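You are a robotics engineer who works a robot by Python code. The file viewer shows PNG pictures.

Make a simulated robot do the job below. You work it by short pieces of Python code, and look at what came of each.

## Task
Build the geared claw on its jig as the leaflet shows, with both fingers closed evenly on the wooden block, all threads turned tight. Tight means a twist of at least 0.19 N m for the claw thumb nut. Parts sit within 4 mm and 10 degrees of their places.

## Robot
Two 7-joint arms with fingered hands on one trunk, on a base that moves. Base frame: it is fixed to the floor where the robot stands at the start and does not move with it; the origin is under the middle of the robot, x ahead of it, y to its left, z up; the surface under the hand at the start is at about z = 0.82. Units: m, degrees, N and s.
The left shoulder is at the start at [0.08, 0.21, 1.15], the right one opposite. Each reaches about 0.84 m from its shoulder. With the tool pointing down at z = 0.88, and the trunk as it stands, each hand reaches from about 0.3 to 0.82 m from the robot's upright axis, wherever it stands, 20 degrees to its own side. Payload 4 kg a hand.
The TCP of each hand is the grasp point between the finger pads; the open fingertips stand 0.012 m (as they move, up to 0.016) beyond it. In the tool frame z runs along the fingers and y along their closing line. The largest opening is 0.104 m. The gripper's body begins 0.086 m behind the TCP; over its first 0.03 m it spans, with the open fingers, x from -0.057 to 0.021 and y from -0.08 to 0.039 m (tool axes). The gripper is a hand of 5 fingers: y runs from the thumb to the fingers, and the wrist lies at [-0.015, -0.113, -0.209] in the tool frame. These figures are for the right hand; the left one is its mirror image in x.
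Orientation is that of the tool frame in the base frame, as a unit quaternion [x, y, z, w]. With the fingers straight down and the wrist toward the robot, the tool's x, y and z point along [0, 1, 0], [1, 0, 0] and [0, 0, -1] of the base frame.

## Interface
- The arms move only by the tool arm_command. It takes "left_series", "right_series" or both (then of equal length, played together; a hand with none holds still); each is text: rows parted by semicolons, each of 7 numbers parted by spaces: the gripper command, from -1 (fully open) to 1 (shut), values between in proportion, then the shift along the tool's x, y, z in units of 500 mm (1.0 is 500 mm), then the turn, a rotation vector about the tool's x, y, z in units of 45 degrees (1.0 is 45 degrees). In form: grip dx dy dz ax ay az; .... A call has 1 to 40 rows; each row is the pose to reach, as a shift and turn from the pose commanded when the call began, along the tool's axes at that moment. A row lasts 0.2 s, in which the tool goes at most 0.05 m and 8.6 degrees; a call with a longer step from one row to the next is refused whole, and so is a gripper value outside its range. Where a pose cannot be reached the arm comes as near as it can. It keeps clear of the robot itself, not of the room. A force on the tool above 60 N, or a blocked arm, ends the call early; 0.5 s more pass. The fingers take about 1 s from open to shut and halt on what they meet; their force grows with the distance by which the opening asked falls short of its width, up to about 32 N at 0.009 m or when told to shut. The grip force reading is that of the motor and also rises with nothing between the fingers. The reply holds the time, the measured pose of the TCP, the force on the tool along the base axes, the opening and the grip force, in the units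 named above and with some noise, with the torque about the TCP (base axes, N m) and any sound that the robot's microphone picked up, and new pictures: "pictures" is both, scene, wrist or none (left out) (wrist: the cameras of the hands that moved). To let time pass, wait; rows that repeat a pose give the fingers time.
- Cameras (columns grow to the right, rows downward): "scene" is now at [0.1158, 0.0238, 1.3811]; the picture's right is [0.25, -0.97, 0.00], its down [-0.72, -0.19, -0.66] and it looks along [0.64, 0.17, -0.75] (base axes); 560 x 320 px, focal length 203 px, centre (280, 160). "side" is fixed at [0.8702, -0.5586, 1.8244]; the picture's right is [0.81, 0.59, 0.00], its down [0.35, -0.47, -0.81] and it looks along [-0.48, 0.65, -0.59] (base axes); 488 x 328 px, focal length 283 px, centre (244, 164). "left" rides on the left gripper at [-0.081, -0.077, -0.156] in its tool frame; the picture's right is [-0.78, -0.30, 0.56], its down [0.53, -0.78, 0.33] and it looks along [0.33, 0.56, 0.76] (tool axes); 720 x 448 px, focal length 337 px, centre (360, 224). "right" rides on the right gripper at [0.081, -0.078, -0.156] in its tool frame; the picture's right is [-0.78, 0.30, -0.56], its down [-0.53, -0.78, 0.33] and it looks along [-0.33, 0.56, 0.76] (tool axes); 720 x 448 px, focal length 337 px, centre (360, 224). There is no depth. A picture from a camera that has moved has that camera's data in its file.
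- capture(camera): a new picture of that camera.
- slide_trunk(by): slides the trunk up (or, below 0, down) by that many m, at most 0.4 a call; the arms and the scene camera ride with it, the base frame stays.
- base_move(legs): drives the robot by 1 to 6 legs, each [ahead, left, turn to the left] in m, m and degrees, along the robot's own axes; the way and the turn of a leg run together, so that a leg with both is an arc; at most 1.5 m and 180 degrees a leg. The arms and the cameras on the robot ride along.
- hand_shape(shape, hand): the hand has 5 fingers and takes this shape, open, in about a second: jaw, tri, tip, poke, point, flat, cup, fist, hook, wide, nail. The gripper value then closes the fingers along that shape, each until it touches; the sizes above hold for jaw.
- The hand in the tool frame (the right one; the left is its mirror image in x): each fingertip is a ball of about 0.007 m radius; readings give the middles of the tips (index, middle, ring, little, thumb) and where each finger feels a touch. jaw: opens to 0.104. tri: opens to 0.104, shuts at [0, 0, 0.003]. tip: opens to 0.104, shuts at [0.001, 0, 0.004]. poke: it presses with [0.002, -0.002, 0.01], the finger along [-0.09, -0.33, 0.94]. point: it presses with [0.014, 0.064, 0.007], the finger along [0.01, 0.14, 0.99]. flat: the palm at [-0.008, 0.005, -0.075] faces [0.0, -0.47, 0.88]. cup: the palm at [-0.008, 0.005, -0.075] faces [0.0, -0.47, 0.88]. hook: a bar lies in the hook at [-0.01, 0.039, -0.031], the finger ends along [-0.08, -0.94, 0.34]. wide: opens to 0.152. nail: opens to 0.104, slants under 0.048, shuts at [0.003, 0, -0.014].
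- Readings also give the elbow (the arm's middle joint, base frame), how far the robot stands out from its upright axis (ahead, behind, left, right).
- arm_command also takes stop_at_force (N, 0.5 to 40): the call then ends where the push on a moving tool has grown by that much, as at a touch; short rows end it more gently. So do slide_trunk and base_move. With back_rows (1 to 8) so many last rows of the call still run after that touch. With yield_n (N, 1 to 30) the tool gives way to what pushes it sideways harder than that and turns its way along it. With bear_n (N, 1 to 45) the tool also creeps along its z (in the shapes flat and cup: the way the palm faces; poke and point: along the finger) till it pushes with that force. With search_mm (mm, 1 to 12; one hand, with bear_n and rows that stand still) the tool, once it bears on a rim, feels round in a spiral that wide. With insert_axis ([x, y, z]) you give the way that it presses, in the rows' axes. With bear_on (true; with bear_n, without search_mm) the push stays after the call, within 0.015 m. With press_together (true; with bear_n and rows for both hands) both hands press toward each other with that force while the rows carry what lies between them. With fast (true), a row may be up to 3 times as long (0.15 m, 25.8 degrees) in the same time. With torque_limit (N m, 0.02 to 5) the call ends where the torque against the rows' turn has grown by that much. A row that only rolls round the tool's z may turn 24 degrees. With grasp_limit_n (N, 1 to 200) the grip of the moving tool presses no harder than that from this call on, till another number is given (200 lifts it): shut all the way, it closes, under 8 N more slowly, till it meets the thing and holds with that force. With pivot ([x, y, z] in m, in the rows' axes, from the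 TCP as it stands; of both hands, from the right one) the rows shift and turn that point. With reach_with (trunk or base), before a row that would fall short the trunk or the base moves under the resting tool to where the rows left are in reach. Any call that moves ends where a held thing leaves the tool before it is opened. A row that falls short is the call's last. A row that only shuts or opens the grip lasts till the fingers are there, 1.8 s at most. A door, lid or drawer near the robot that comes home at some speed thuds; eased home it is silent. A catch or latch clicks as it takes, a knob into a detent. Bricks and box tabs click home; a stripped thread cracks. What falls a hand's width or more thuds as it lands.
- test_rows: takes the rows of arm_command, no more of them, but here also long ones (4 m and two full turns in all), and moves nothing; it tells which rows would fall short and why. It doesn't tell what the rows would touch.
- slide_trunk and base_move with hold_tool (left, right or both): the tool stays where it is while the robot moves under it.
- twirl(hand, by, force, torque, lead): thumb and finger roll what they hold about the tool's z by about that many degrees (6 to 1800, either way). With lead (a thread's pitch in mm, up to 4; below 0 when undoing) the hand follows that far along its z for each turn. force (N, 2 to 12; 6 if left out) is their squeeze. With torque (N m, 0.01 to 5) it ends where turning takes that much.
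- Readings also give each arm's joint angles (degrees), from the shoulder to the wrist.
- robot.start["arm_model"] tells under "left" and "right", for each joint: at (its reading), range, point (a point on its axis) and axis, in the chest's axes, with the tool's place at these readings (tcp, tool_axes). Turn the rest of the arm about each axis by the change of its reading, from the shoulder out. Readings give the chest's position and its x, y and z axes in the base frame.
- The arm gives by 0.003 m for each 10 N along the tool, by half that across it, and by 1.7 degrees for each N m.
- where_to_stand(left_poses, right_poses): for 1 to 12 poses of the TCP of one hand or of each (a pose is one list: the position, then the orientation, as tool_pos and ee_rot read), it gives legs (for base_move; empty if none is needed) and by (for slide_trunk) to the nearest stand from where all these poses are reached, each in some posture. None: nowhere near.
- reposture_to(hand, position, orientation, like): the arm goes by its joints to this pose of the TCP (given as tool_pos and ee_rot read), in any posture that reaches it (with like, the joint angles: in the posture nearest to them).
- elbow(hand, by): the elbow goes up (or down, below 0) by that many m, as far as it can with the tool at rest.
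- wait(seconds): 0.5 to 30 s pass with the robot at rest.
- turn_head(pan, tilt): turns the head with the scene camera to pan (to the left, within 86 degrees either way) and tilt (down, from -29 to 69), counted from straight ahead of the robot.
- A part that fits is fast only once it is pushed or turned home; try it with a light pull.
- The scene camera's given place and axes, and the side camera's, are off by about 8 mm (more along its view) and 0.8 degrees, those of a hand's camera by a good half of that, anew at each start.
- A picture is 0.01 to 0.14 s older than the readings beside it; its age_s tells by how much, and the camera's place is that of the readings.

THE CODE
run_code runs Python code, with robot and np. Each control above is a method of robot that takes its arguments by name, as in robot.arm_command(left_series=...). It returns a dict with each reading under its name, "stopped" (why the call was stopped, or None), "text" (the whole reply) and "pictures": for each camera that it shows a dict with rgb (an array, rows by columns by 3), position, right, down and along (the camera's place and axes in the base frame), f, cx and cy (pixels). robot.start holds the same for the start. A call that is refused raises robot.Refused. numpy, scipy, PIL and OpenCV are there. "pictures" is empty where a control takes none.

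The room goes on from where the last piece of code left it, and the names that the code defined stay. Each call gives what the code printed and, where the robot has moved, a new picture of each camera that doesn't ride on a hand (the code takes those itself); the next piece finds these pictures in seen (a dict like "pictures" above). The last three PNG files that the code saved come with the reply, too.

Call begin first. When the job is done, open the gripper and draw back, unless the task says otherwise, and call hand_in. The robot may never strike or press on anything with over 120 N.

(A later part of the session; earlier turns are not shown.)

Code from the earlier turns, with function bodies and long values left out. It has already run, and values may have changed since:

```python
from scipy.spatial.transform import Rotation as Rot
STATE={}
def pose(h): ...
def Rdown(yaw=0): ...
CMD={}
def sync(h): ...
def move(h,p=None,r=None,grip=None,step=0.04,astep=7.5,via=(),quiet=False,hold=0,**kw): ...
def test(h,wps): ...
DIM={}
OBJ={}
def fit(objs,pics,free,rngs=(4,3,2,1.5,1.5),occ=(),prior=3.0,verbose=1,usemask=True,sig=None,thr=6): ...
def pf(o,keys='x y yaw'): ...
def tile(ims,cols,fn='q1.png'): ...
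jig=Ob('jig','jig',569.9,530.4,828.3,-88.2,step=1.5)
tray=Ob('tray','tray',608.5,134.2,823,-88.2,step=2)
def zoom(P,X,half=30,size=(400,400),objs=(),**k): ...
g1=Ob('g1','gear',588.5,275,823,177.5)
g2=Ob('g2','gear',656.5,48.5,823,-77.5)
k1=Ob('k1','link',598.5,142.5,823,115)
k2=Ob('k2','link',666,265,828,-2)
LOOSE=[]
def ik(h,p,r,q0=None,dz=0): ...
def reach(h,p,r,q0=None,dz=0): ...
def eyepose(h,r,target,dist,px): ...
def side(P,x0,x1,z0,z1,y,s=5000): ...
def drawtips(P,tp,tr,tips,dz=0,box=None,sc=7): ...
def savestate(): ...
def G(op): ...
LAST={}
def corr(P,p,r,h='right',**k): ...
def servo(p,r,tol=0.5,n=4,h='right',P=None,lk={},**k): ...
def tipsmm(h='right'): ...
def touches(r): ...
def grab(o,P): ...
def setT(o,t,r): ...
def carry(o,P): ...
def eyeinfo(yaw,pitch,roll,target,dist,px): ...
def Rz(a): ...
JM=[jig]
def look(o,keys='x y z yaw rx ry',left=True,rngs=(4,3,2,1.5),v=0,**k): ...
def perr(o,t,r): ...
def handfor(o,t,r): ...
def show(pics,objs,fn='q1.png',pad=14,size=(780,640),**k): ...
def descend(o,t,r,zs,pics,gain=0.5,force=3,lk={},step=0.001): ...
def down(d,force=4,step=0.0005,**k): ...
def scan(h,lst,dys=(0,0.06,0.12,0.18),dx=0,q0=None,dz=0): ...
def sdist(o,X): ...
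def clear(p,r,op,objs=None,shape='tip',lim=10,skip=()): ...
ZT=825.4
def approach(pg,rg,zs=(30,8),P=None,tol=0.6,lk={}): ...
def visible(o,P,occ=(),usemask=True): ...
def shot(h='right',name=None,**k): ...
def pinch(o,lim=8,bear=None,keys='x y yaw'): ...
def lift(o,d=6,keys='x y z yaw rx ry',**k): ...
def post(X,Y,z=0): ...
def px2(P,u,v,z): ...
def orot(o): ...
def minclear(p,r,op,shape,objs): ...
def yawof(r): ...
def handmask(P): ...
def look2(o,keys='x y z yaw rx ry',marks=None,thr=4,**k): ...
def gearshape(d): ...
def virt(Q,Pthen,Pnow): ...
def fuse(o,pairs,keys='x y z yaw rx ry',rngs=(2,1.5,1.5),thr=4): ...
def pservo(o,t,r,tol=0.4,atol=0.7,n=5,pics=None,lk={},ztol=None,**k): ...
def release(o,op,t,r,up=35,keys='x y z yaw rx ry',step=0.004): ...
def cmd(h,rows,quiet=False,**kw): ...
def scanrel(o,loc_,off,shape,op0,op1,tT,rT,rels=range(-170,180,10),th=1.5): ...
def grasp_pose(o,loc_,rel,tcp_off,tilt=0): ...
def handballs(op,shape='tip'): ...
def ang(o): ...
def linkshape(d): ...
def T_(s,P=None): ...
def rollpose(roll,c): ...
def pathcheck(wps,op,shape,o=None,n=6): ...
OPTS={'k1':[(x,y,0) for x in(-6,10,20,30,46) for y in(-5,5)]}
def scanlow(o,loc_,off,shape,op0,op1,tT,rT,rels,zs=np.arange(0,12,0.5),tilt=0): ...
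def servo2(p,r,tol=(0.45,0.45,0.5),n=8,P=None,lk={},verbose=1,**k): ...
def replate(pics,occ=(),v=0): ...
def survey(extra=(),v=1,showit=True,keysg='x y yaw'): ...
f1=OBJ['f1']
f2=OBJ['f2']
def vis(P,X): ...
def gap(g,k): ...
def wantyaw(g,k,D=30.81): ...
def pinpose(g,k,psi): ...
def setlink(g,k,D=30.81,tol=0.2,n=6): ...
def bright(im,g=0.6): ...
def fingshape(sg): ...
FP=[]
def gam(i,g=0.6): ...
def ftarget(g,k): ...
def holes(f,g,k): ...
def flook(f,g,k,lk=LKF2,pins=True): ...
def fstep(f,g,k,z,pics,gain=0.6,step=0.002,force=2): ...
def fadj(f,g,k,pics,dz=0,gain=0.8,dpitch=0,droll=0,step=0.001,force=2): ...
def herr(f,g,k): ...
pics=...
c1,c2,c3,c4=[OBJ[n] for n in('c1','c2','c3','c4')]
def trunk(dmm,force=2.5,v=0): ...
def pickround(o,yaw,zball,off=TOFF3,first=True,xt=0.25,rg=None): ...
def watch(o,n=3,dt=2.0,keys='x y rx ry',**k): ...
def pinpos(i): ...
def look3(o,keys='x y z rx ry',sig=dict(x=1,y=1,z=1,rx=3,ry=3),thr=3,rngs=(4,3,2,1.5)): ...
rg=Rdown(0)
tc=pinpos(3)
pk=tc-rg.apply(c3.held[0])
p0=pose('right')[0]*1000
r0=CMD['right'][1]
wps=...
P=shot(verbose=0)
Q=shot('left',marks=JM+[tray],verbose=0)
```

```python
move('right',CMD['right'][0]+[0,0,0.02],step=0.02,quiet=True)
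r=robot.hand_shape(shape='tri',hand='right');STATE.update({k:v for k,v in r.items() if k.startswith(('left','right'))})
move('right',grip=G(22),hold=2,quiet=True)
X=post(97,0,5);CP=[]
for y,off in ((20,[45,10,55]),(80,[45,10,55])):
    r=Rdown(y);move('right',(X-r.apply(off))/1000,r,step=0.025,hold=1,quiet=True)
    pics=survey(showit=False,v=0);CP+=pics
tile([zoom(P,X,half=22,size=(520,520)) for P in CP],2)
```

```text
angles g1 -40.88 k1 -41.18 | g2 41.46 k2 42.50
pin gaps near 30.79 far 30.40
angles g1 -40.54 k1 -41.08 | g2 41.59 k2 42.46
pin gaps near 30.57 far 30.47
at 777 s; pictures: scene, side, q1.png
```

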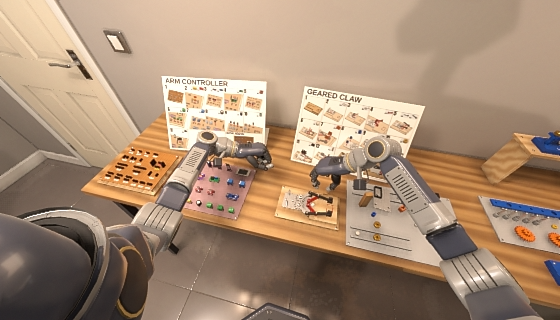

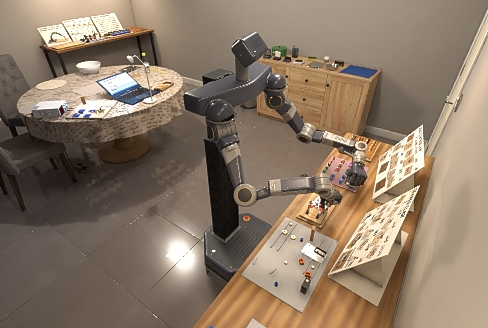

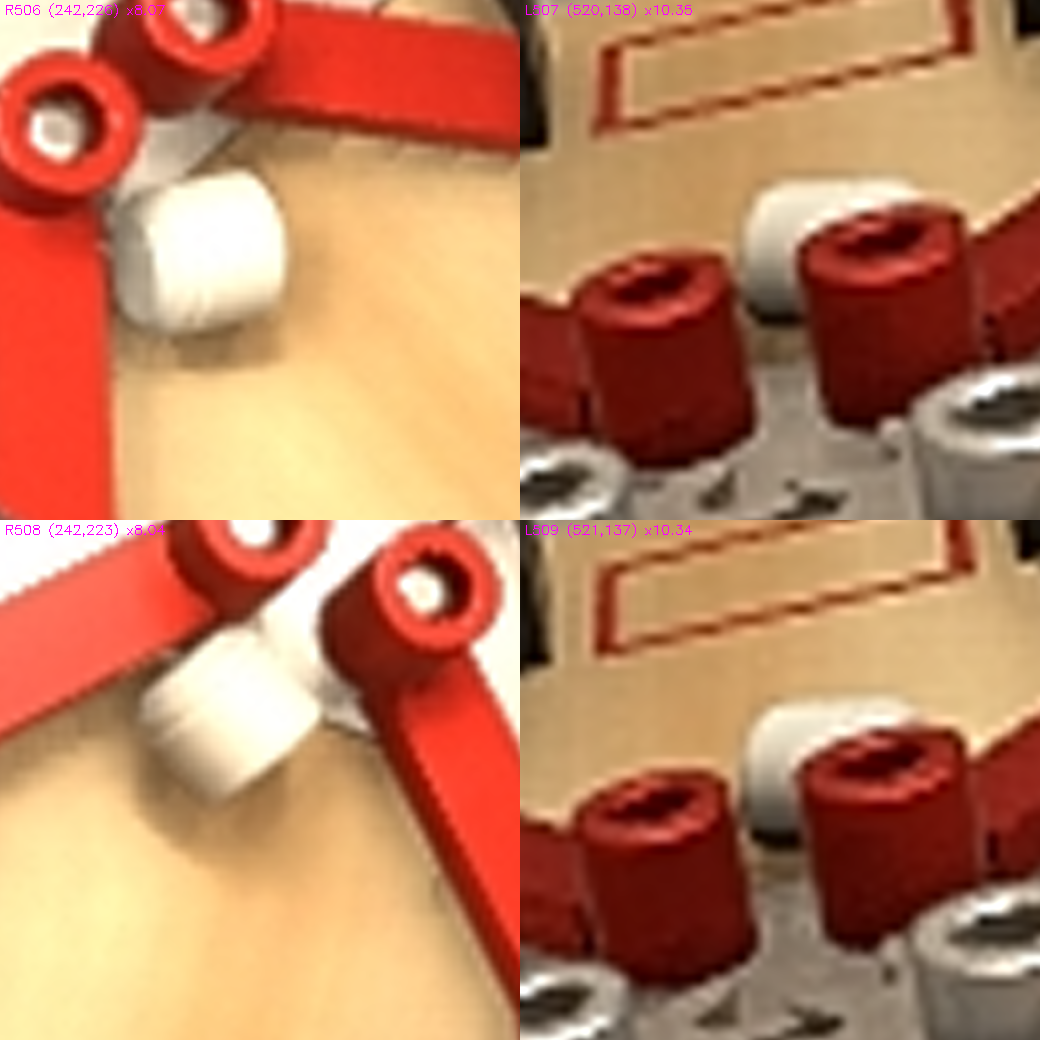

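```python
setT(c3,post(95,2,6),Rot.from_rotvec(np.radians(90)*np.array([0,-1,0])))
print(c3.w(0,0,10)-c3.w(0,0,0))
fit([c3],CP,pf(c3,'x y z rx ry'),occ=JM,thr=3,rngs=(6,4,3,2,1.5),sig=dict(rx=15,ry=15))
print(c3.w(0,0,0),c3.w(0,0,10)-c3.w(0,0,0))
tile([zoom(P,X,half=22,size=(520,520),objs=[c3],occ=JM) for P in CP],2)
r=robot.wait(seconds=0.5);print(r['right_fingertips'],r['right_opening'])
B,nm=handballs(22,'tri');print([(n,np.round(b,1).tolist()) for n,b in zip(nm,B) if b[2]>-6])
```

```text
[-10.   0.   0.]
n=262 med=0.40 | c3.x=573.32(0.08) c3.y=436.44(0.15) c3.z=848.18(0.16) c3.rx=-29.06(1.73) c3.ry=-87.01(1.14)
[573.3167 436.4437 848.1777] [-9.4806  3.1665 -0.3022]
[[0.0082, 0.0187, 0.0033], [-0.0096, 0.0191, 0.0045], [-0.0254, -0.0071, -0.0553], [-0.0367, -0.0079, -0.0623], [-0.0002, -0.0189, 0.0029]] 0.0235
[('index', [8.5, 18.1, 3.7, 6.8]), ('index', [8.5, 21.2, 0.9, 6.8]), ('index', [8.5, 24.3, -1.9, 6.9]), ('index', [8.6, 27.4, -4.6, 7.0]), ('thumb', [0.0, -19.1, 3.3, 7.7]), ('thumb', [0.1, -21.1, -1.2, 8.0]), ('thumb', [0.4, -23.1, -5.6, 8.4]), ('middle', [-8.5, 18.1, 3.7, 6.8]), ('middle', [-8.5, 21.2, 0.9, 6.8]), ('middle', [-8.5, 24.3, -1.9, 6.9]), ('middle', [-8.6, 27.4, -4.6, 7.0]), ('inail', [6.0, 21.1, 11.3, 1.8]), ('inail', [11.0, 21.1, 11.3, 1.8]), ('tnail', [-3.0, -22.6, 11.0, 1.8]), ('tnail', [3.0, -22.6, 11.0, 1.8]), ('inail', [8.5, 24.1, 7.0, 2.0]), ('tnail', [0.0, -26.1, 6.0, 2.0])]
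at 777 s; pictures: scene, side, q1.png
```

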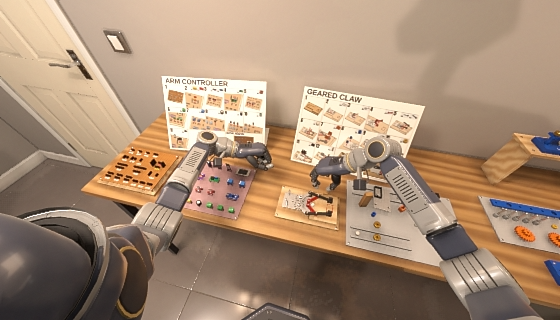

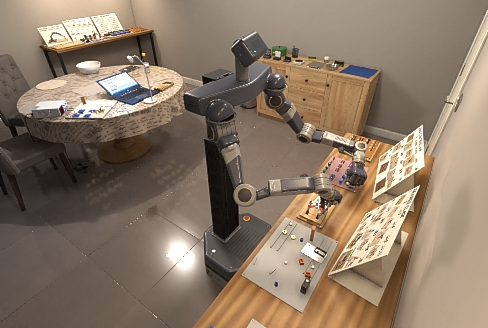

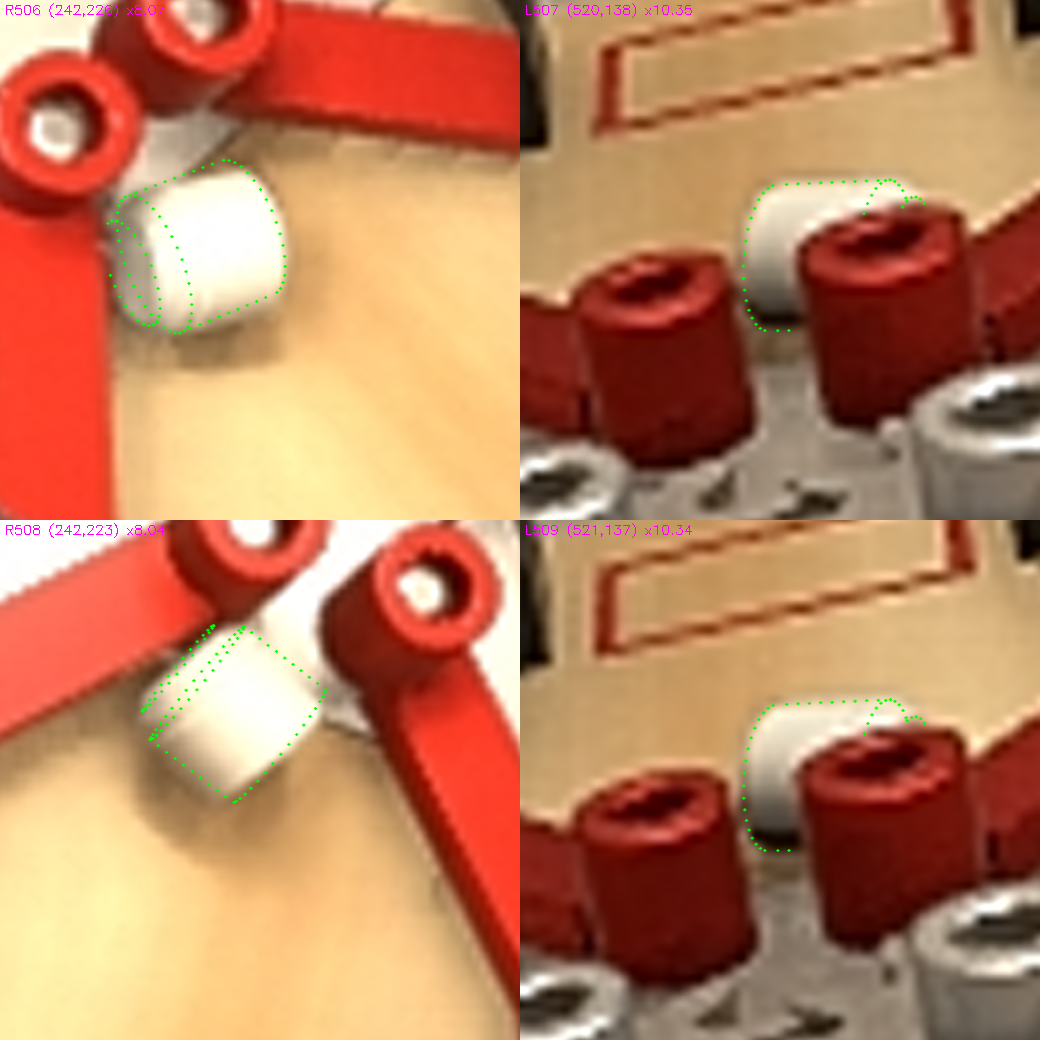

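```python
if c3 in LOOSE: LOOSE.remove(c3)
TRI=np.array([-0.5,2.0,3.6])
rg=Rdown(0);pg=c2.w(0,0,9.6)-rg.apply(TRI)
p0=pose('right')[0]*1000;r0=CMD['right'][1]
wps=[(p0,r0),([545,330,920],Rdown(30)),([550,140,900],rg),(pg+[0,0,35],rg)]
pathcheck(wps,22,'tri');print(minclear(pg,rg,22,'tri',[o for o in OBJ.values() if o is not tray]))
for p,r in wps[1:]: move('right',np.array(p)/1000,r,grip=G(21),step=0.035,quiet=True)
P,dz=pickround(c2,0,9.7,off=TRI,first=True,xt=0.6)
im0=zoom(P,c2.w(0,0,4),half=25,size=(700,700),objs=[c2])
P=pinch(c2,3.5,keys='x y')
trunk(2.5,None)
P=watch(c2,4,2)
print(touches(robot.wait(seconds=0.5)),tipsmm())
tile([im0,zoom(P,c2.w(0,0,4),half=25,size=(700,700),objs=[c2])],2)
```

```text
[545 330 920] 30 hand (np.float64(21.4), 'f1:tnail') part (99, '')
[550 140 900] 0 hand (np.float64(38.2), 'block:middle') part (99, '')
[597.  92. 874.] 0 hand (np.float64(29.8), 'c2:inail') part (99, '')
(np.float64(5.2), 'c2:middle')
servo2 4 err [-0.2  -0.29 -0.46] [-0.06  0.08  0.03] F [-0.6, 0.1, 0.3]
n=101 med=0.17 | c2.x=598.66(0.10) c2.y=91.53(0.10)
[] F [0.5, 0.2, -0.2]
at (tool axes) [-0.71 -0.44 -0.76] []
R t=793 p=[0.5981 0.0913 0.8393] yaw=0.2 z=[-0.003  0.003 -1.   ] F=[-0.7, -0.3, 1.3] T=[-0.03, 0.0, -0.01] op=0.0040 gf=3.6
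[[9.0, 7.8, 4.2], [-8.9, 7.2, 4.1], [0.2, -11.7, 3.1]] ['right_touch: [[0.0058, 0.004, 0.0054], [-0.0044, 0.0038, 0.0053], -, -, [0.0009, -0.0062, 0.0045]]']
loc R522: edges 2237 (0.15) pts 22 (0.37) tool=[596.15  91.28 839.54] sd=[0.03 0.03 0.06] | -meas [-1.9 -0.   0.2] [-0.1  -0.01  0.03] | -cmd [-0.3 -0.8 -0.1] [-0.02  0.21  0.1 ]
n=49 med=0.23 | c2.x=596.79(0.17) c2.y=92.10(0.12)
in hand [ 0.8   0.68 14.24] x-axis angle 90.19 tilt [ 0.07 -0.15]
0.002 3.4 in hand [ 1.41 -0.4  14.25] x-axis angle 90.19 tilt [ 0.41 -1.04]
0.0022 3.1 in hand [ 1.2  -0.64 14.25] x-axis angle 90.20 tilt [1.52 0.55]
0.0023 3.3 in hand [ 1.   -0.76 14.25] x-axis angle 90.22 tilt [2.21 1.22]
0.0023 3.3 in hand [ 1.06 -0.81 14.25] x-axis angle 90.22 tilt [2.03 1.39]
['right_touch: [[0.0045, 0.0045, 0.0055], [-0.0053, 0.0036, 0.0078], -, -, [0.0017, -0.0054, 0.0075]]'] [[9.8, 7.1, 5.1], [-8.5, 5.7, 3.8], [1.0, -9.8, 2.3]]
at 802 s; pictures: scene, side, q1.png
```

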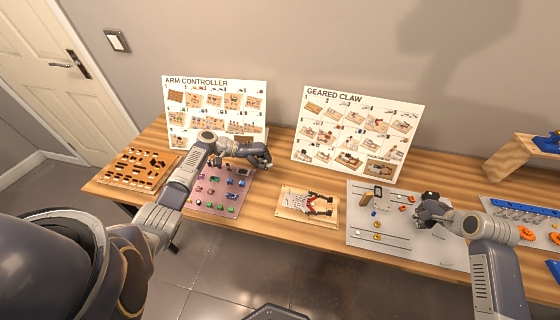

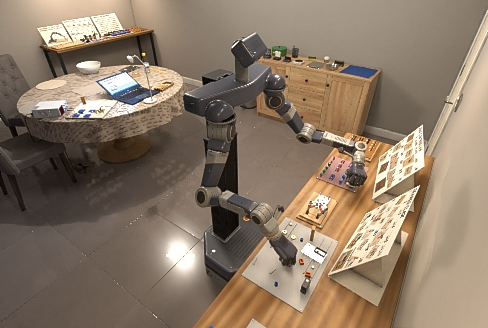

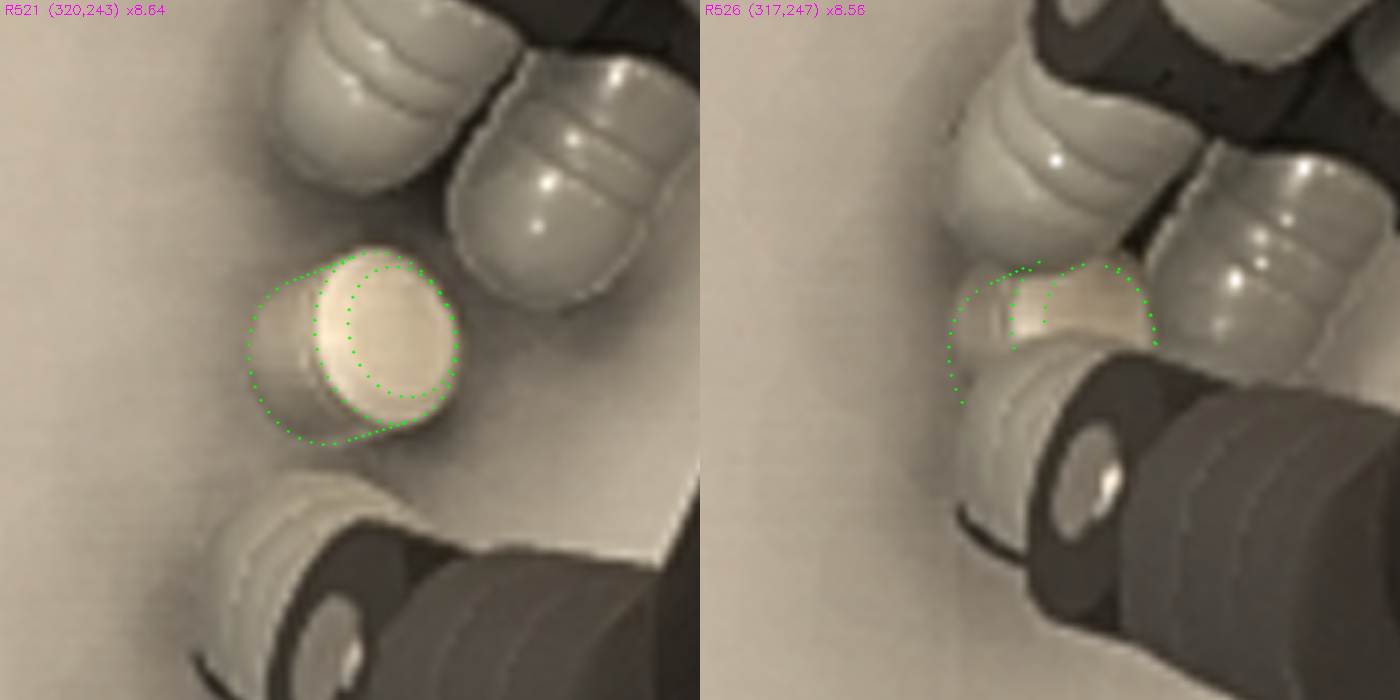

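```python
move('right',grip=G(21),hold=2,quiet=True)
P=shot(occ=[c2],verbose=0);c2.v.update(z=ZT-0.1,rx=0,ry=0);fit([c2],[P],pf(c2,'x y'),thr=3,rngs=(6,4,3,2,1.5))
TRI=np.array([0.0,1.0,3.6])
P,dz=pickround(c2,0,9.7,off=TRI,first=False,xt=0.7)
r=move('right',hold=3,bear_n=2);print(touches(r))
P=shot(occ=[c2],verbose=0);print(P['vr'].inv().apply(c2.w(0,0,0)-P['vp']*1000))
P=pinch(c2,2,bear=2,keys='x y');sync('right')
move('right',CMD['right'][0]+[0,0,0.004],step=0.003,hold=1)
P=watch(c2,2,1.5)
print(touches(robot.wait(seconds=0.5)),tipsmm())
tile([zoom(P,c2.w(0,0,4),half=25,size=(700,700),objs=[c2])],1)
print(tray.w(25,DIM['tray']['ya2'],DIM['tray']['rz']))
```

```text
n=100 med=0.20 | c2.x=597.38(0.09) c2.y=92.41(0.10)
[] F [0.3, -0.1, 1.3]
at (tool axes) [-0.41 -0.02  0.27] []
R t=807 p=[0.5971 0.0922 0.8382] yaw=0.2 z=[-0.003  0.003 -1.   ] F=[-0.3, -0.4, 2.6] T=[0.01, 0.0, 0.01] op=0.0203 gf=0.1
['right_touch: [[0.0068, 0.0193, 0.0113], -, -, -, [0.0039, -0.0217, 0.0117]]']
[ 0.0533  1.3583 12.9052]
R t=808 p=[0.5971 0.0922 0.8384] yaw=0.2 z=[-0.003  0.003 -1.   ] F=[-0.1, 0.6, 2.8] T=[0.04, 0.01, 0.0] op=0.0032 gf=2.1
[[9.4, 6.8, 4.4], [-9.1, 9.4, 3.8], [-0.3, -11.7, 2.7]] ['right_touch: [[0.0047, 0.0058, 0.007], [-0.0048, 0.0032, 0.004], -, -, [0.0018, -0.0081, 0.0068]]']
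loc R532: edges 2232 (0.15) pts 22 (0.52) tool=[596.22  92.26 838.61] sd=[0.03 0.03 0.06] | -meas [-0.9  0.1  0.2] [-0.1   0.03  0.04] | -cmd [-0.9  0.1  0.2] [-0.1   0.03  0.04]
n=46 med=0.20 | c2.x=596.35(0.17) c2.y=91.93(0.14)
in hand [-0.35  0.17 13.31] x-axis angle 90.20 tilt [ 0.06 -0.19]
R t=809 p=[0.5966 0.092  0.8416] yaw=0.2 z=[-0.003  0.003 -1.   ] F=[-0.5, -0.3, -0.2] T=[-0.03, -0.04, -0.03] op=0.0048 gf=1.6
0.0055 1.9 in hand [-0.42  1.42 13.3 ] x-axis angle 90.15 tilt [-3.11  1.57]
0.0055 1.8 in hand [-0.37  1.39 13.3 ] x-axis angle 90.14 tilt [-3.42  1.72]
['right_touch: [[0.0039, 0.005, 0.0043], [-0.0048, 0.005, 0.0033], -, -, [0.0018, -0.005, 0.0028]]'] [[9.2, 7.6, 4.8], [-9.1, 9.4, 3.8], [-0.3, -11.7, 2.7]]
[540.1543 106.9318 831.594 ]
at 813 s; pictures: scene, side, q1.png
```

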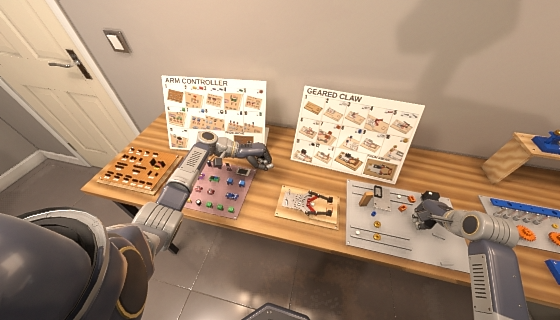

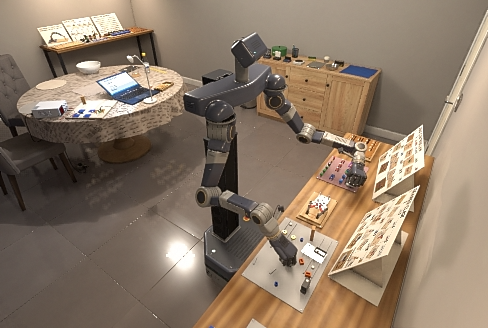

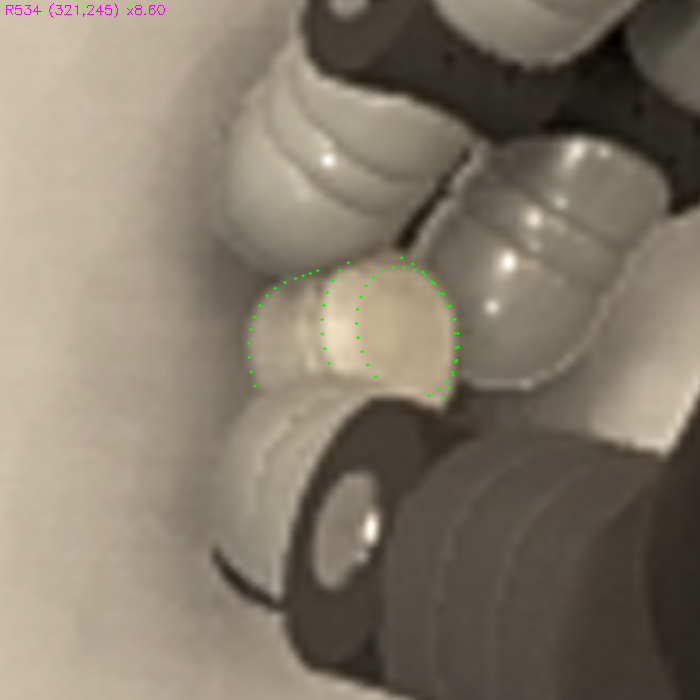

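```python
def hop(o,t,rg,zc=2.5,keys='x y'):
    """carry o low to stand at t"""
    P=LAST['right'];t=np.array(t,float)
    hp=lambda X,r:np.array(X)-r.apply(o.held[0])
    cur=o.w(0,0,0)
    corr(P,hp([cur[0],cur[1],t[2]+zc+0.7],P['vr']),P['vr'],step=0.003,hold=0)
    b=P['vp']*1000-pose('right')[0]*1000*0-0
    P=shot(occ=[o],verbose=0);corr(P,hp(t+[0,0,zc+0.5],rg),rg,step=0.012)
    P=shot(occ=[o],verbose=0);carry(o,P);fit([o],[P],pf(o,keys),thr=3,verbose=0);grab(o,P)
    P=servo2(hp(t+[0,0,zc],rg),rg,tol=(0.5,0.5,1.2),P=P,lk=dict(occ=[o]),n=5)
    carry(o,P);fit([o],[P],pf(o,keys),thr=3,verbose=0);grab(o,P);print('off',np.round(o.w(0,0,0)-t,2))
    return P
trail=tray.w(25,DIM['tray']['ya2'],DIM['tray']['rz']);trail[2]=831.8
P=hop(c2,trail,Rdown(1.8))
print(touches(robot.wait(seconds=0.5)))
tile([zoom(P,c2.w(0,0,4),half=30,size=(700,700),objs=[c2,tray])],1)
```

```text
in hand [-0.34  1.38 13.3 ] x-axis angle 90.14 tilt [-3.42  1.72]
servo2 4 err [-0.42 -0.21 -0.08] [ 0.01 -0.14  0.01] F [-0.6, -0.1, -0.5]
in hand [-0.37  1.38 13.3 ] x-axis angle 90.14 tilt [-3.42  1.72]
off [-0.39 -0.23  2.43]
['right_touch: [[0.0039, 0.0046, 0.0049], [-0.0045, 0.0048, 0.0032], -, -, [0.0006, -0.005, 0.0033]]']
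at 818 s; pictures: scene, side, q1.png
```

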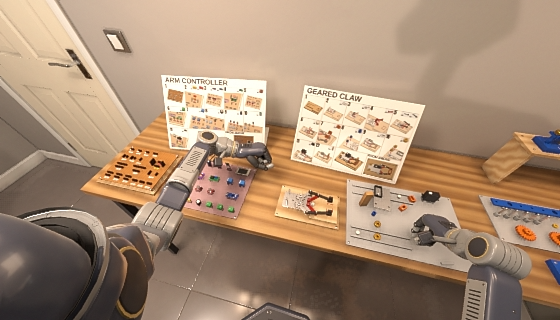

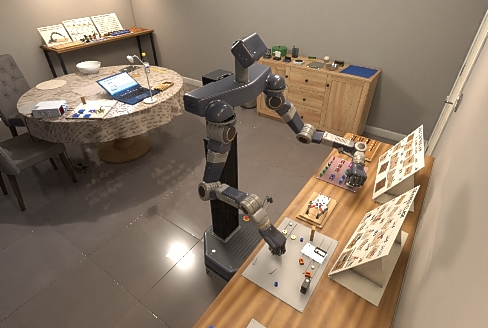

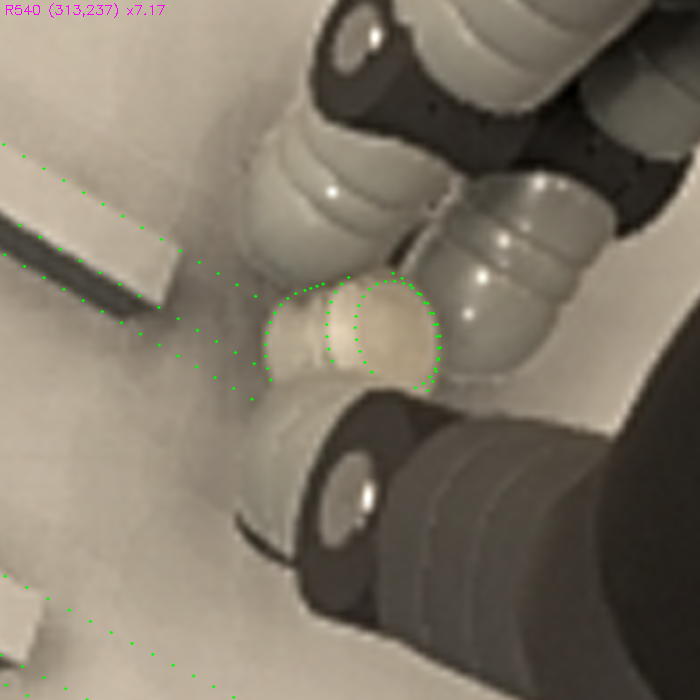

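```python
DIM['tray']['a1']=9
fit([tray],[P]+FP[4:8],[('tray','a1')],thr=3,rngs=(5,3,2),occ=[c2,f1,f2])
trail=tray.w(-18,DIM['tray']['ya2'],DIM['tray']['rz']);trail[2]=831.8
P=hop(c2,trail,Rdown(1.8))
tile([zoom(P,c2.w(0,0,4),half=40,size=(700,700),objs=[c2,tray])],1)
```

```text
n=4370 med=0.13 | tray.a1=10.10(0.07)
in hand [-0.34  1.37 13.3 ] x-axis angle 90.14 tilt [-3.42  1.72]
servo2 2 err [-0.4  -0.33  0.33] [ 0.11 -0.02 -0.04] F [0.2, -0.6, 0.0]
in hand [-0.31  1.43 13.3 ] x-axis angle 90.14 tilt [-3.42  1.72]
off [-0.34 -0.28  2.83]
at 821 s; pictures: scene, side, q1.png
```

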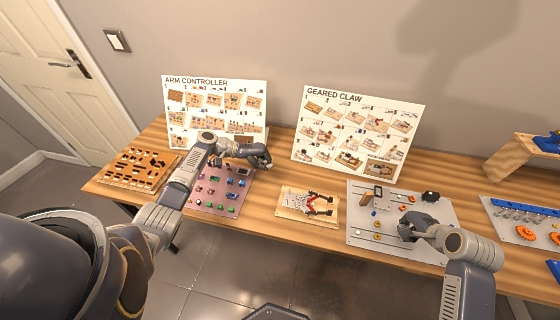

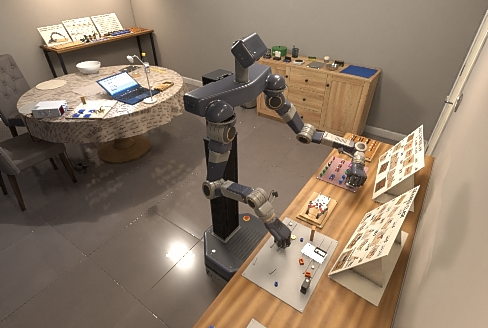

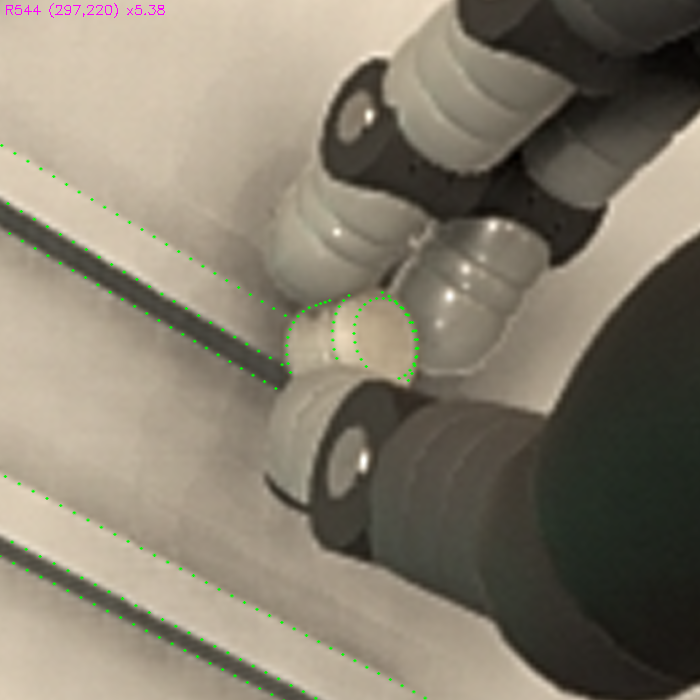

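```python
def regrip(o,t,zball=6.0,lim=2.5,op=14):
    P=LAST['right'];dz=t[2]-o.v['z'];trunk(dz,None,1)
    move('right',grip=G(op),hold=2,quiet=True)
    P=shot(occ=[o],verbose=0);o.v.update(z=t[2],rx=0,ry=0);fit([o],[P],pf(o,'x y'),thr=3,rngs=(3,2,1.5));print('on rail',np.round(o.w(0,0,0)-t,2),np.round(P['vr'].inv().apply(o.w(0,0,0)-P['vp']*1000),2))
    d2=(o.v['z']+zball+3.6)-P['vp'][2]*1000;trunk(d2,None,1)
    P=pinch(o,lim,keys='x y')
    trunk(-dz-d2,None,1)
    P=watch(o,1,1.0);print(touches(robot.wait(seconds=0.5)),tipsmm())
    return P
P=regrip(c2,trail)
tile([zoom(P,c2.w(0,0,4),half=25,size=(700,700),objs=[c2])],1)
```

```text
[] F [-1.0, -0.4, 0.4]
n=93 med=0.26 | c2.x=538.83(0.10) c2.y=149.69(0.09)
on rail [ 0.02 -0.23  0.  ] [-0.58  1.68 13.42]
[] F [0.5, -0.2, 0.5]
R t=825 p=[0.5371 0.1503 0.8416] yaw=1.8 z=[-0.001  0.001 -1.   ] F=[-0.4, -1.0, -1.0] T=[-0.01, -0.01, 0.0] op=0.0029 gf=2.4
[[9.0, 8.6, 4.0], [-8.9, 9.7, 3.5], [-0.2, -9.8, 3.4]] ['right_touch: [[0.005, 0.0048, 0.0044], [-0.005, 0.0061, 0.004], -, -, [0.0009, -0.0027, 0.003]]']
loc R546: edges 2804 (0.17) pts 66 (0.23) tool=[537.09 150.85 841.3 ] sd=[0.03 0.04 0.09] | -meas [-0.   0.6 -0.3] [ 0.01 -0.08 -0.01] | -cmd [-0.7  1.1 -0.2] [ 0.08 -0.28 -0.05]
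n=57 med=0.31 | c2.x=540.39(0.15) c2.y=149.77(0.12)
in hand [-1.19  3.26  9.5 ] x-axis angle 90.20 tilt [ 0.09 -0.  ]
[] F [-0.5, 0.4, -0.1]
0.003 2.2 in hand [-0.78  3.03  9.5 ] x-axis angle 90.17 tilt [-2.23  1.9 ]
['right_touch: [[0.0051, 0.0047, 0.0041], [-0.0048, 0.0067, 0.0047], -, -, [0.0011, -0.0043, 0.0029]]'] [[9.0, 8.6, 4.0], [-8.9, 9.7, 3.5], [-0.2, -9.8, 3.4]]
at 827 s; pictures: scene, side, q1.png
```

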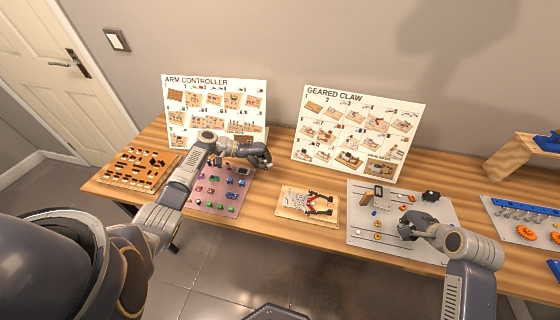

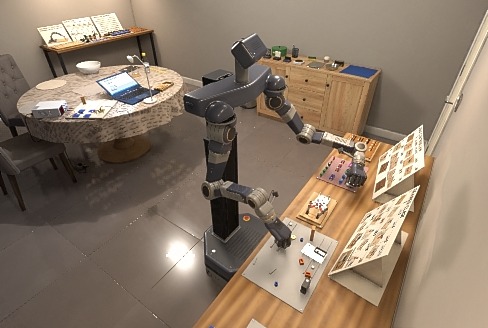

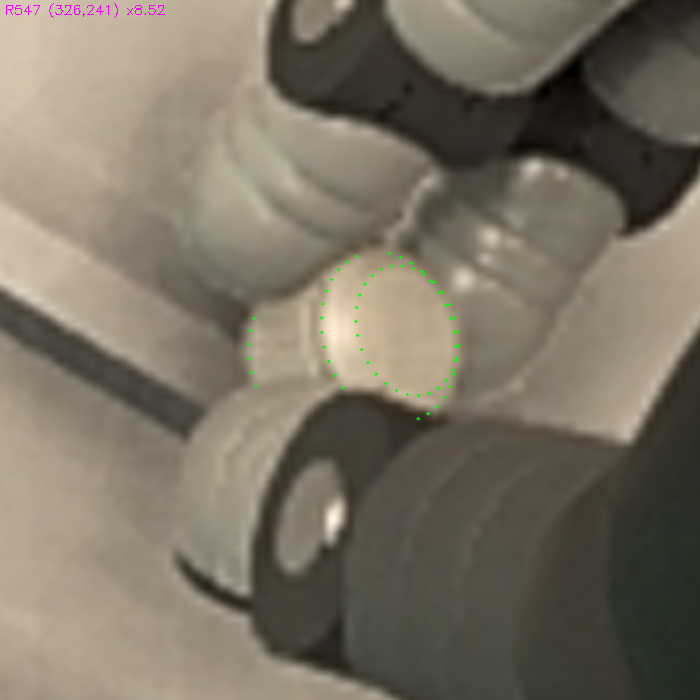

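```python
rg=Rdown(-10);tc=pinpos(3);pk=tc-rg.apply(c2.held[0])
print([(y,)+minclear(tc-Rdown(y).apply(c2.held[0]),Rdown(y),5,'tri',JM) for y in range(-40,41,10)])
p0=pose('right')[0]*1000;r0=CMD['right'][1]
wps=[(p0,r0),(p0+[0,0,15],r0),([540,290,865],r0),([560,335,888],rg),([590,400,888],rg),(pk+[0,0,18],rg)]
pathcheck(wps,5,'tri',c2)
for i,(p,r) in enumerate(wps[1:]):
    res=move('right',np.array(p)/1000,r,step=0.007 if i==0 else 0.018,astep=5,quiet=True,hold=1 if i==len(wps)-2 else 0);print(STATE['right_opening'],end=' ')
look3(c2);pics=look3(c2);grab(c2,pics[0]);print(perr(c2,tc,Rz(c2.v['yaw'])),LAST['fit'])
tile([zoom(P,c2.w(0,0,-3),half=22,size=(760,700),objs=[c2,k2],usemask=True) for P in pics],2)
```

```text
[(-40, np.float64(-0.5), 'f1:middle'), (-30, np.float64(-0.6), 'f1:middle'), (-20, np.float64(-0.6), 'f1:middle'), (-10, np.float64(-0.3), 'f1:index'), (0, np.float64(-0.5), 'f1:index'), (10, np.float64(-1.6), 'f1:inail'), (20, np.float64(-3.2), 'f1:inail'), (30, np.float64(-3.3), 'f1:inail'), (40, np.float64(-3.2), 'f1:inail')]
[537. 150. 862.] 2 hand (np.float64(5.9), 'tray:middle') part (np.float64(5.6), 'tray')
[540 290 865] 2 hand (np.float64(13.6), 'n1:inail') part (np.float64(17.3), 'n1')
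[560 335 888] -10 hand (np.float64(19.0), 'c1:tnail') part (np.float64(24.1), 'tray')
[590 400 888] -10 hand (np.float64(7.9), 'f1:inail') part (np.float64(11.3), 'f1')
[606. 425. 881.] -10 hand (np.float64(10.1), 'f1:middle') part (np.float64(12.5), 'k2')
0.003 0.003 0.003 0.003 0.003 in hand [-0.51  2.34  8.6 ] x-axis angle 90.17 tilt [-1.44  2.49]
(array([-0.4002, -1.2331, 18.0441]), array([1.7145, 2.1504, 0.    ])) (126, np.float64(0.22560404149692673))
at 834 s; pictures: scene, side, q1.png
```

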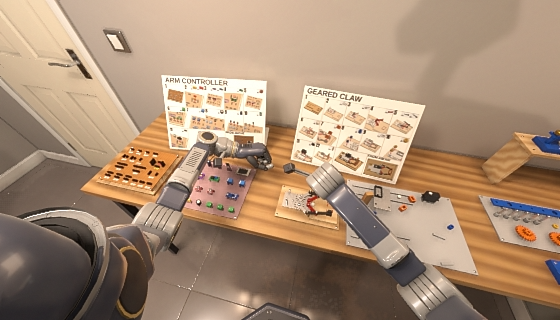

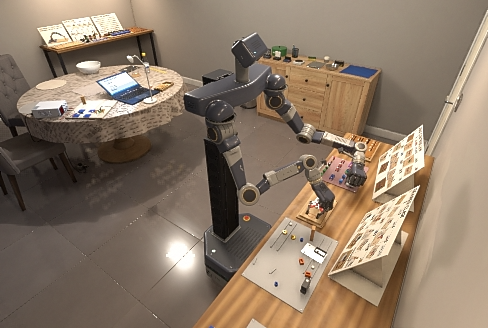

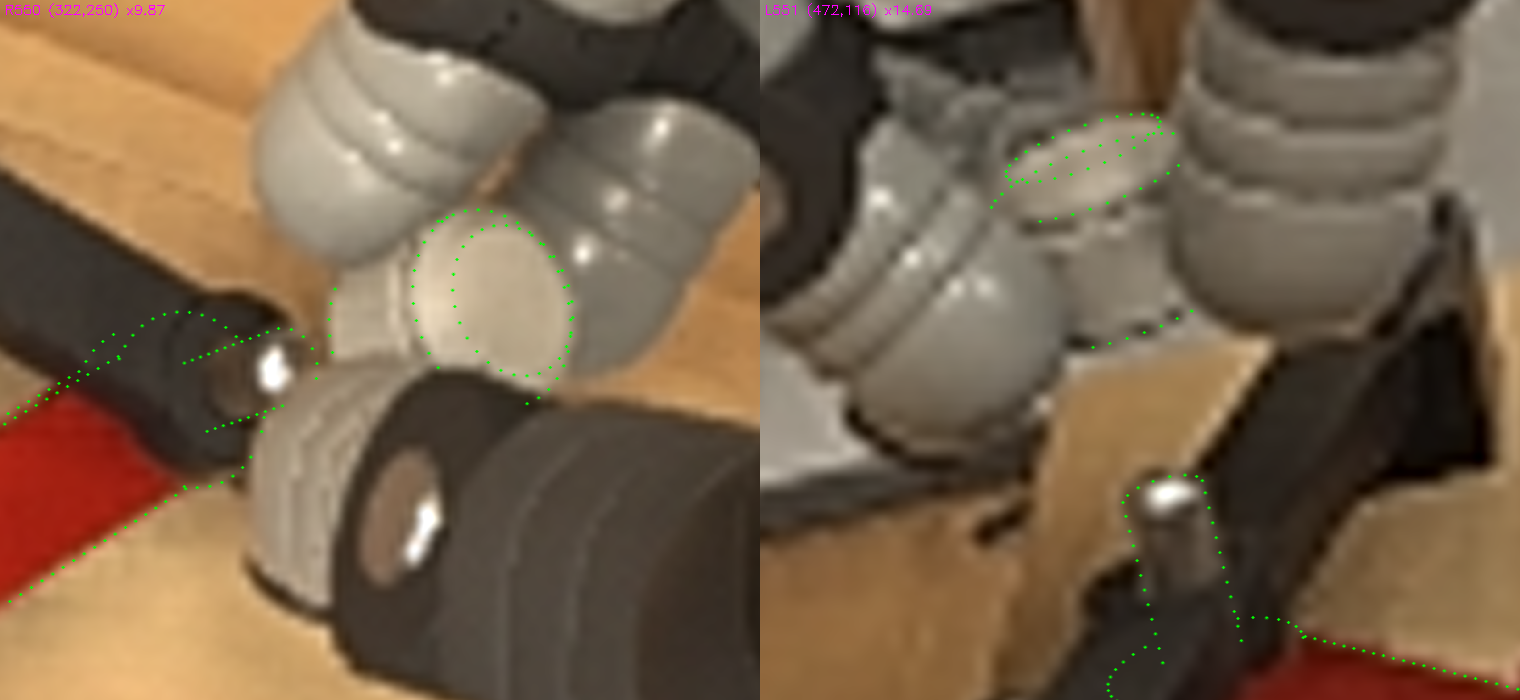

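```python
def refitside(pics,occ=(),far=True):
    g,k,f=(g2,k2,f1) if far else (g1,k1,f2)
    oth=[o for o in JM if o not in(g,k,f,jig)]+list(occ)
    fit([g,k,f],pics,pf(g,'x y yaw')+pf(k,'x y yaw')+pf(f,'x y yaw'),occ=oth,thr=3,verbose=0,rngs=(2.5,2,1.5),sig=dict(x=0.5,y=0.5,yaw=0.8))
def pinxy(i):
    o=[g1,k1,g2,k2][i];f=[f2,f2,f1,f1][i];a=o.w(40,0,0);b=f.w(0 if i%2==0 else 30.78,0,0)
    X=0.7*a+0.3*b;X[2]=853.6;return X
def cstep(o,t,z,pics,gain=0.7,tilt=0.0,step=0.002,force=2):
    a,Rm=o.T();cur=Rot.from_matrix(Rm);zz=cur.apply([0,0,1]);rv=np.cross(zz,[0,0,1])*tilt
    m=a+gain*(t-a);m[2]=t[2]+z
    res=corr(pics[0],*handfor(o,m,Rot.from_rotvec(rv)*cur),step=step,stop_at_force=force)
    if res.get('stopped'): print('STOP',res['stopped'])
    return clook(o,t)
def clook(o,t,**k):
    pics=look3(o,**{'sig':dict(x=0.6,y=0.6,z=0.6,rx=1.5,ry=1.5),'rngs':(3,2,1.5),**k})
    print('err',np.round(o.w(0,0,0)-t,2),'tilt %.1f %.1f'%(o.v['rx'],o.v['ry']),'held',np.round(o.held[0],2),'op',STATE['right_opening'],'F',STATE['right_force'],'fit',LAST['fit'] and (LAST['fit'][0],round(float(LAST['fit'][1]),2)))
    return pics
def cservo(o,t,z,pics,tol=0.3,n=8,zt=1.0):
    for i in range(n):
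        e=o.w(0,0,0)-t
        if np.linalg.norm(e[:2])<tol and abs(e[2]-z)<zt: break
        pics=cstep(o,t,z,pics,1.0 if np.linalg.norm(e[:2])>1.5 else 0.65)
    return pics
refitside(pics,[c2]);print(k2.w(40,0,0),f1.w(30.78,0,0));tc=pinxy(3)
pics=cstep(c2,tc,13,pics,1.0,tilt=0.6)
pics=cservo(c2,tc,9.8,pics,tol=0.35)
tile([zoom(P,c2.w(0,0,-3),half=22,size=(760,700),objs=[c2,k2],usemask=True) for P in pics],2)
```

```text
[608.6735 423.7982 841.85  ] [608.7575 423.7931 848.1553]
err [ 0.77  0.98 12.35] tilt 0.8 0.6 held [-0.53  2.4   8.7 ] op 0.003 F [0.3, -0.4, -0.3] fit (128, 0.27)
err [-0.21  0.98 10.2 ] tilt 0.8 0.6 held [-0.45  2.32  8.53] op 0.003 F [0.6, 0.5, 0.1] fit (124, 0.29)
err [-0.21  0.97 10.23] tilt 0.7 0.5 held [-0.43  2.29  8.49] op 0.003 F [0.2, -0.8, -0.1] fit (123, 0.27)
err [ 0.1   0.44 10.6 ] tilt 0.8 0.5 held [-0.43  2.3   8.53] op 0.003 F [-0.3, -0.9, 0.5] fit (124, 0.26)
err [-0.67 -0.33  9.09] tilt 0.9 0.4 held [-0.34  2.26  8.4 ] op 0.003 F [0.5, -0.5, -0.6] fit (129, 0.27)
err [0.41 0.57 9.47] tilt 0.7 0.5 held [-0.38  2.23  8.38] op 0.003 F [0.0, -0.1, 0.4] fit (123, 0.26)
err [ 0.8  -0.04  9.77] tilt 0.7 0.6 held [-0.42  2.27  8.46] op 0.003 F [0.3, 0.1, 0.0] fit (123, 0.27)
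err [ 0.4  -0.35 10.96] tilt 0.6 0.9 held [-0.44  2.25  8.48] op 0.003 F [0.3, -0.3, 0.0] fit (125, 0.31)
err [-0.49 -0.21  9.36] tilt 0.7 0.6 held [-0.39  2.23  8.41] op 0.003 F [0.4, 0.6, 0.2] fit (123, 0.25)
at 840 s; pictures: scene, side, q1.png
```

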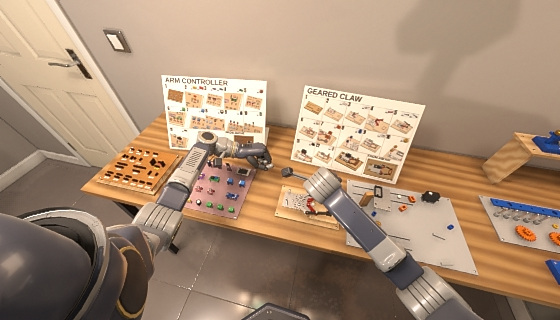

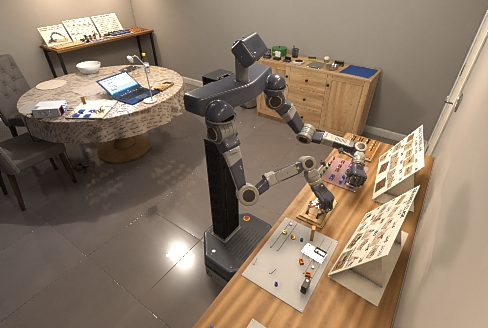

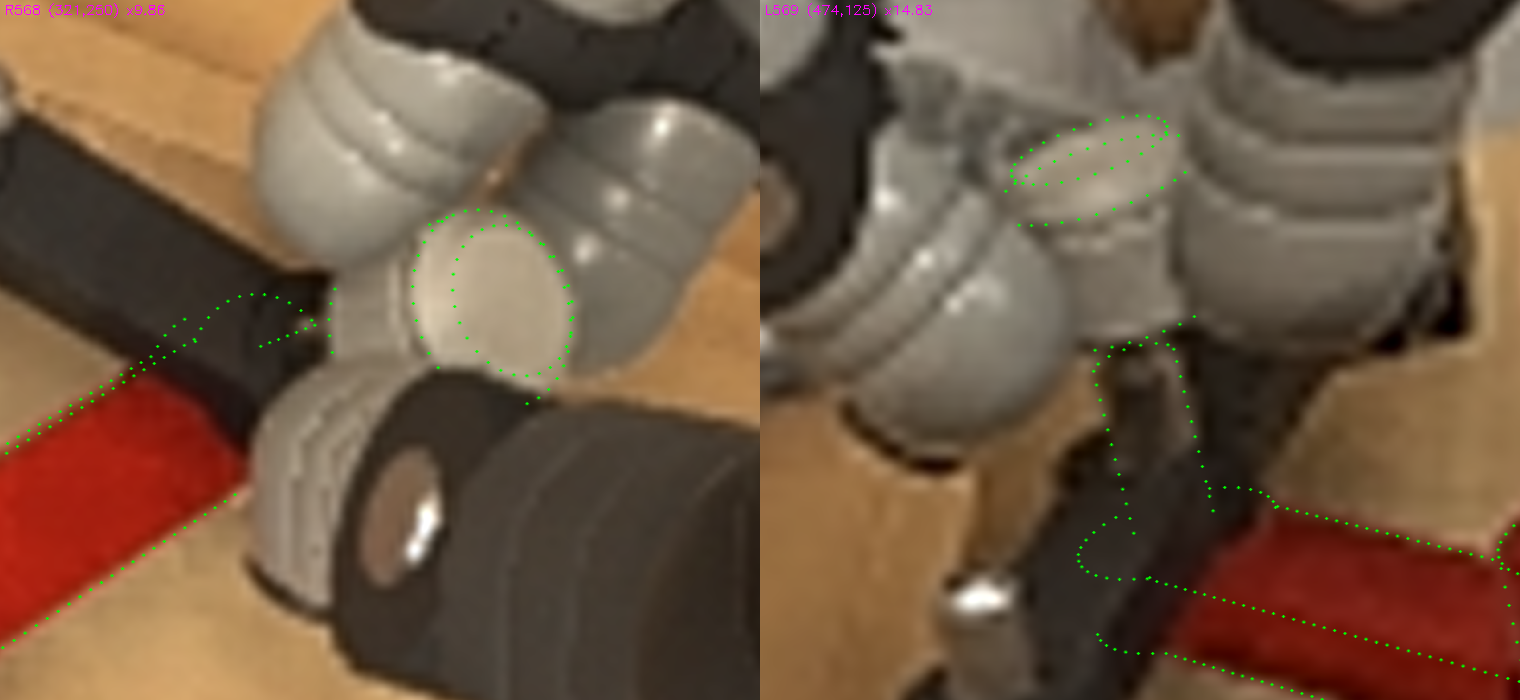

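```python
def cservo(o,t,z,pics,tol=0.35,n=10,zt=1.3):
    for i in range(n):
        e=o.w(0,0,0)-t;m=np.linalg.norm(e[:2])
        if m<tol and abs(e[2]-z)<zt: break
        pics=cstep(o,t,z if abs(e[2]-z)>zt*0.6 else e[2],pics,1.0 if m>1.5 else 0.45)
    return pics
pics=cservo(c2,tc,9.8,pics)
e=c2.w(0,0,0)-tc
if np.linalg.norm(e[:2])<0.5:
    trunk(5.3-e[2],2.0,1);pics=clook(c2,tc,rngs=(5,3,2,1.5))
tile([zoom(P,c2.w(0,0,-3),half=22,size=(760,700),objs=[c2,k2],usemask=True) for P in pics],2)
```

```text
err [-0.39 -0.22  9.28] tilt 0.8 0.5 held [-0.38  2.24  8.43] op 0.003 F [0.5, -0.1, -0.1] fit (125, 0.26)
err [ 0.01 -0.85  9.58] tilt 0.9 0.6 held [-0.43  2.34  8.56] op 0.003 F [0.4, 0.3, 0.1] fit (123, 0.27)
err [ 0.02 -0.21 10.15] tilt 0.9 0.3 held [-0.35  2.25  8.41] op 0.003 F [-0.3, 0.2, -0.1] fit (128, 0.26)
[] F [0.5, 0.2, 0.3]
err [ 0.5  -0.02  6.28] tilt 1.3 0.5 held [-0.34  2.38  8.39] op 0.003 F [0.5, 0.2, 0.3] fit (133, 0.26)
at 843 s; pictures: scene, side, q1.png
```

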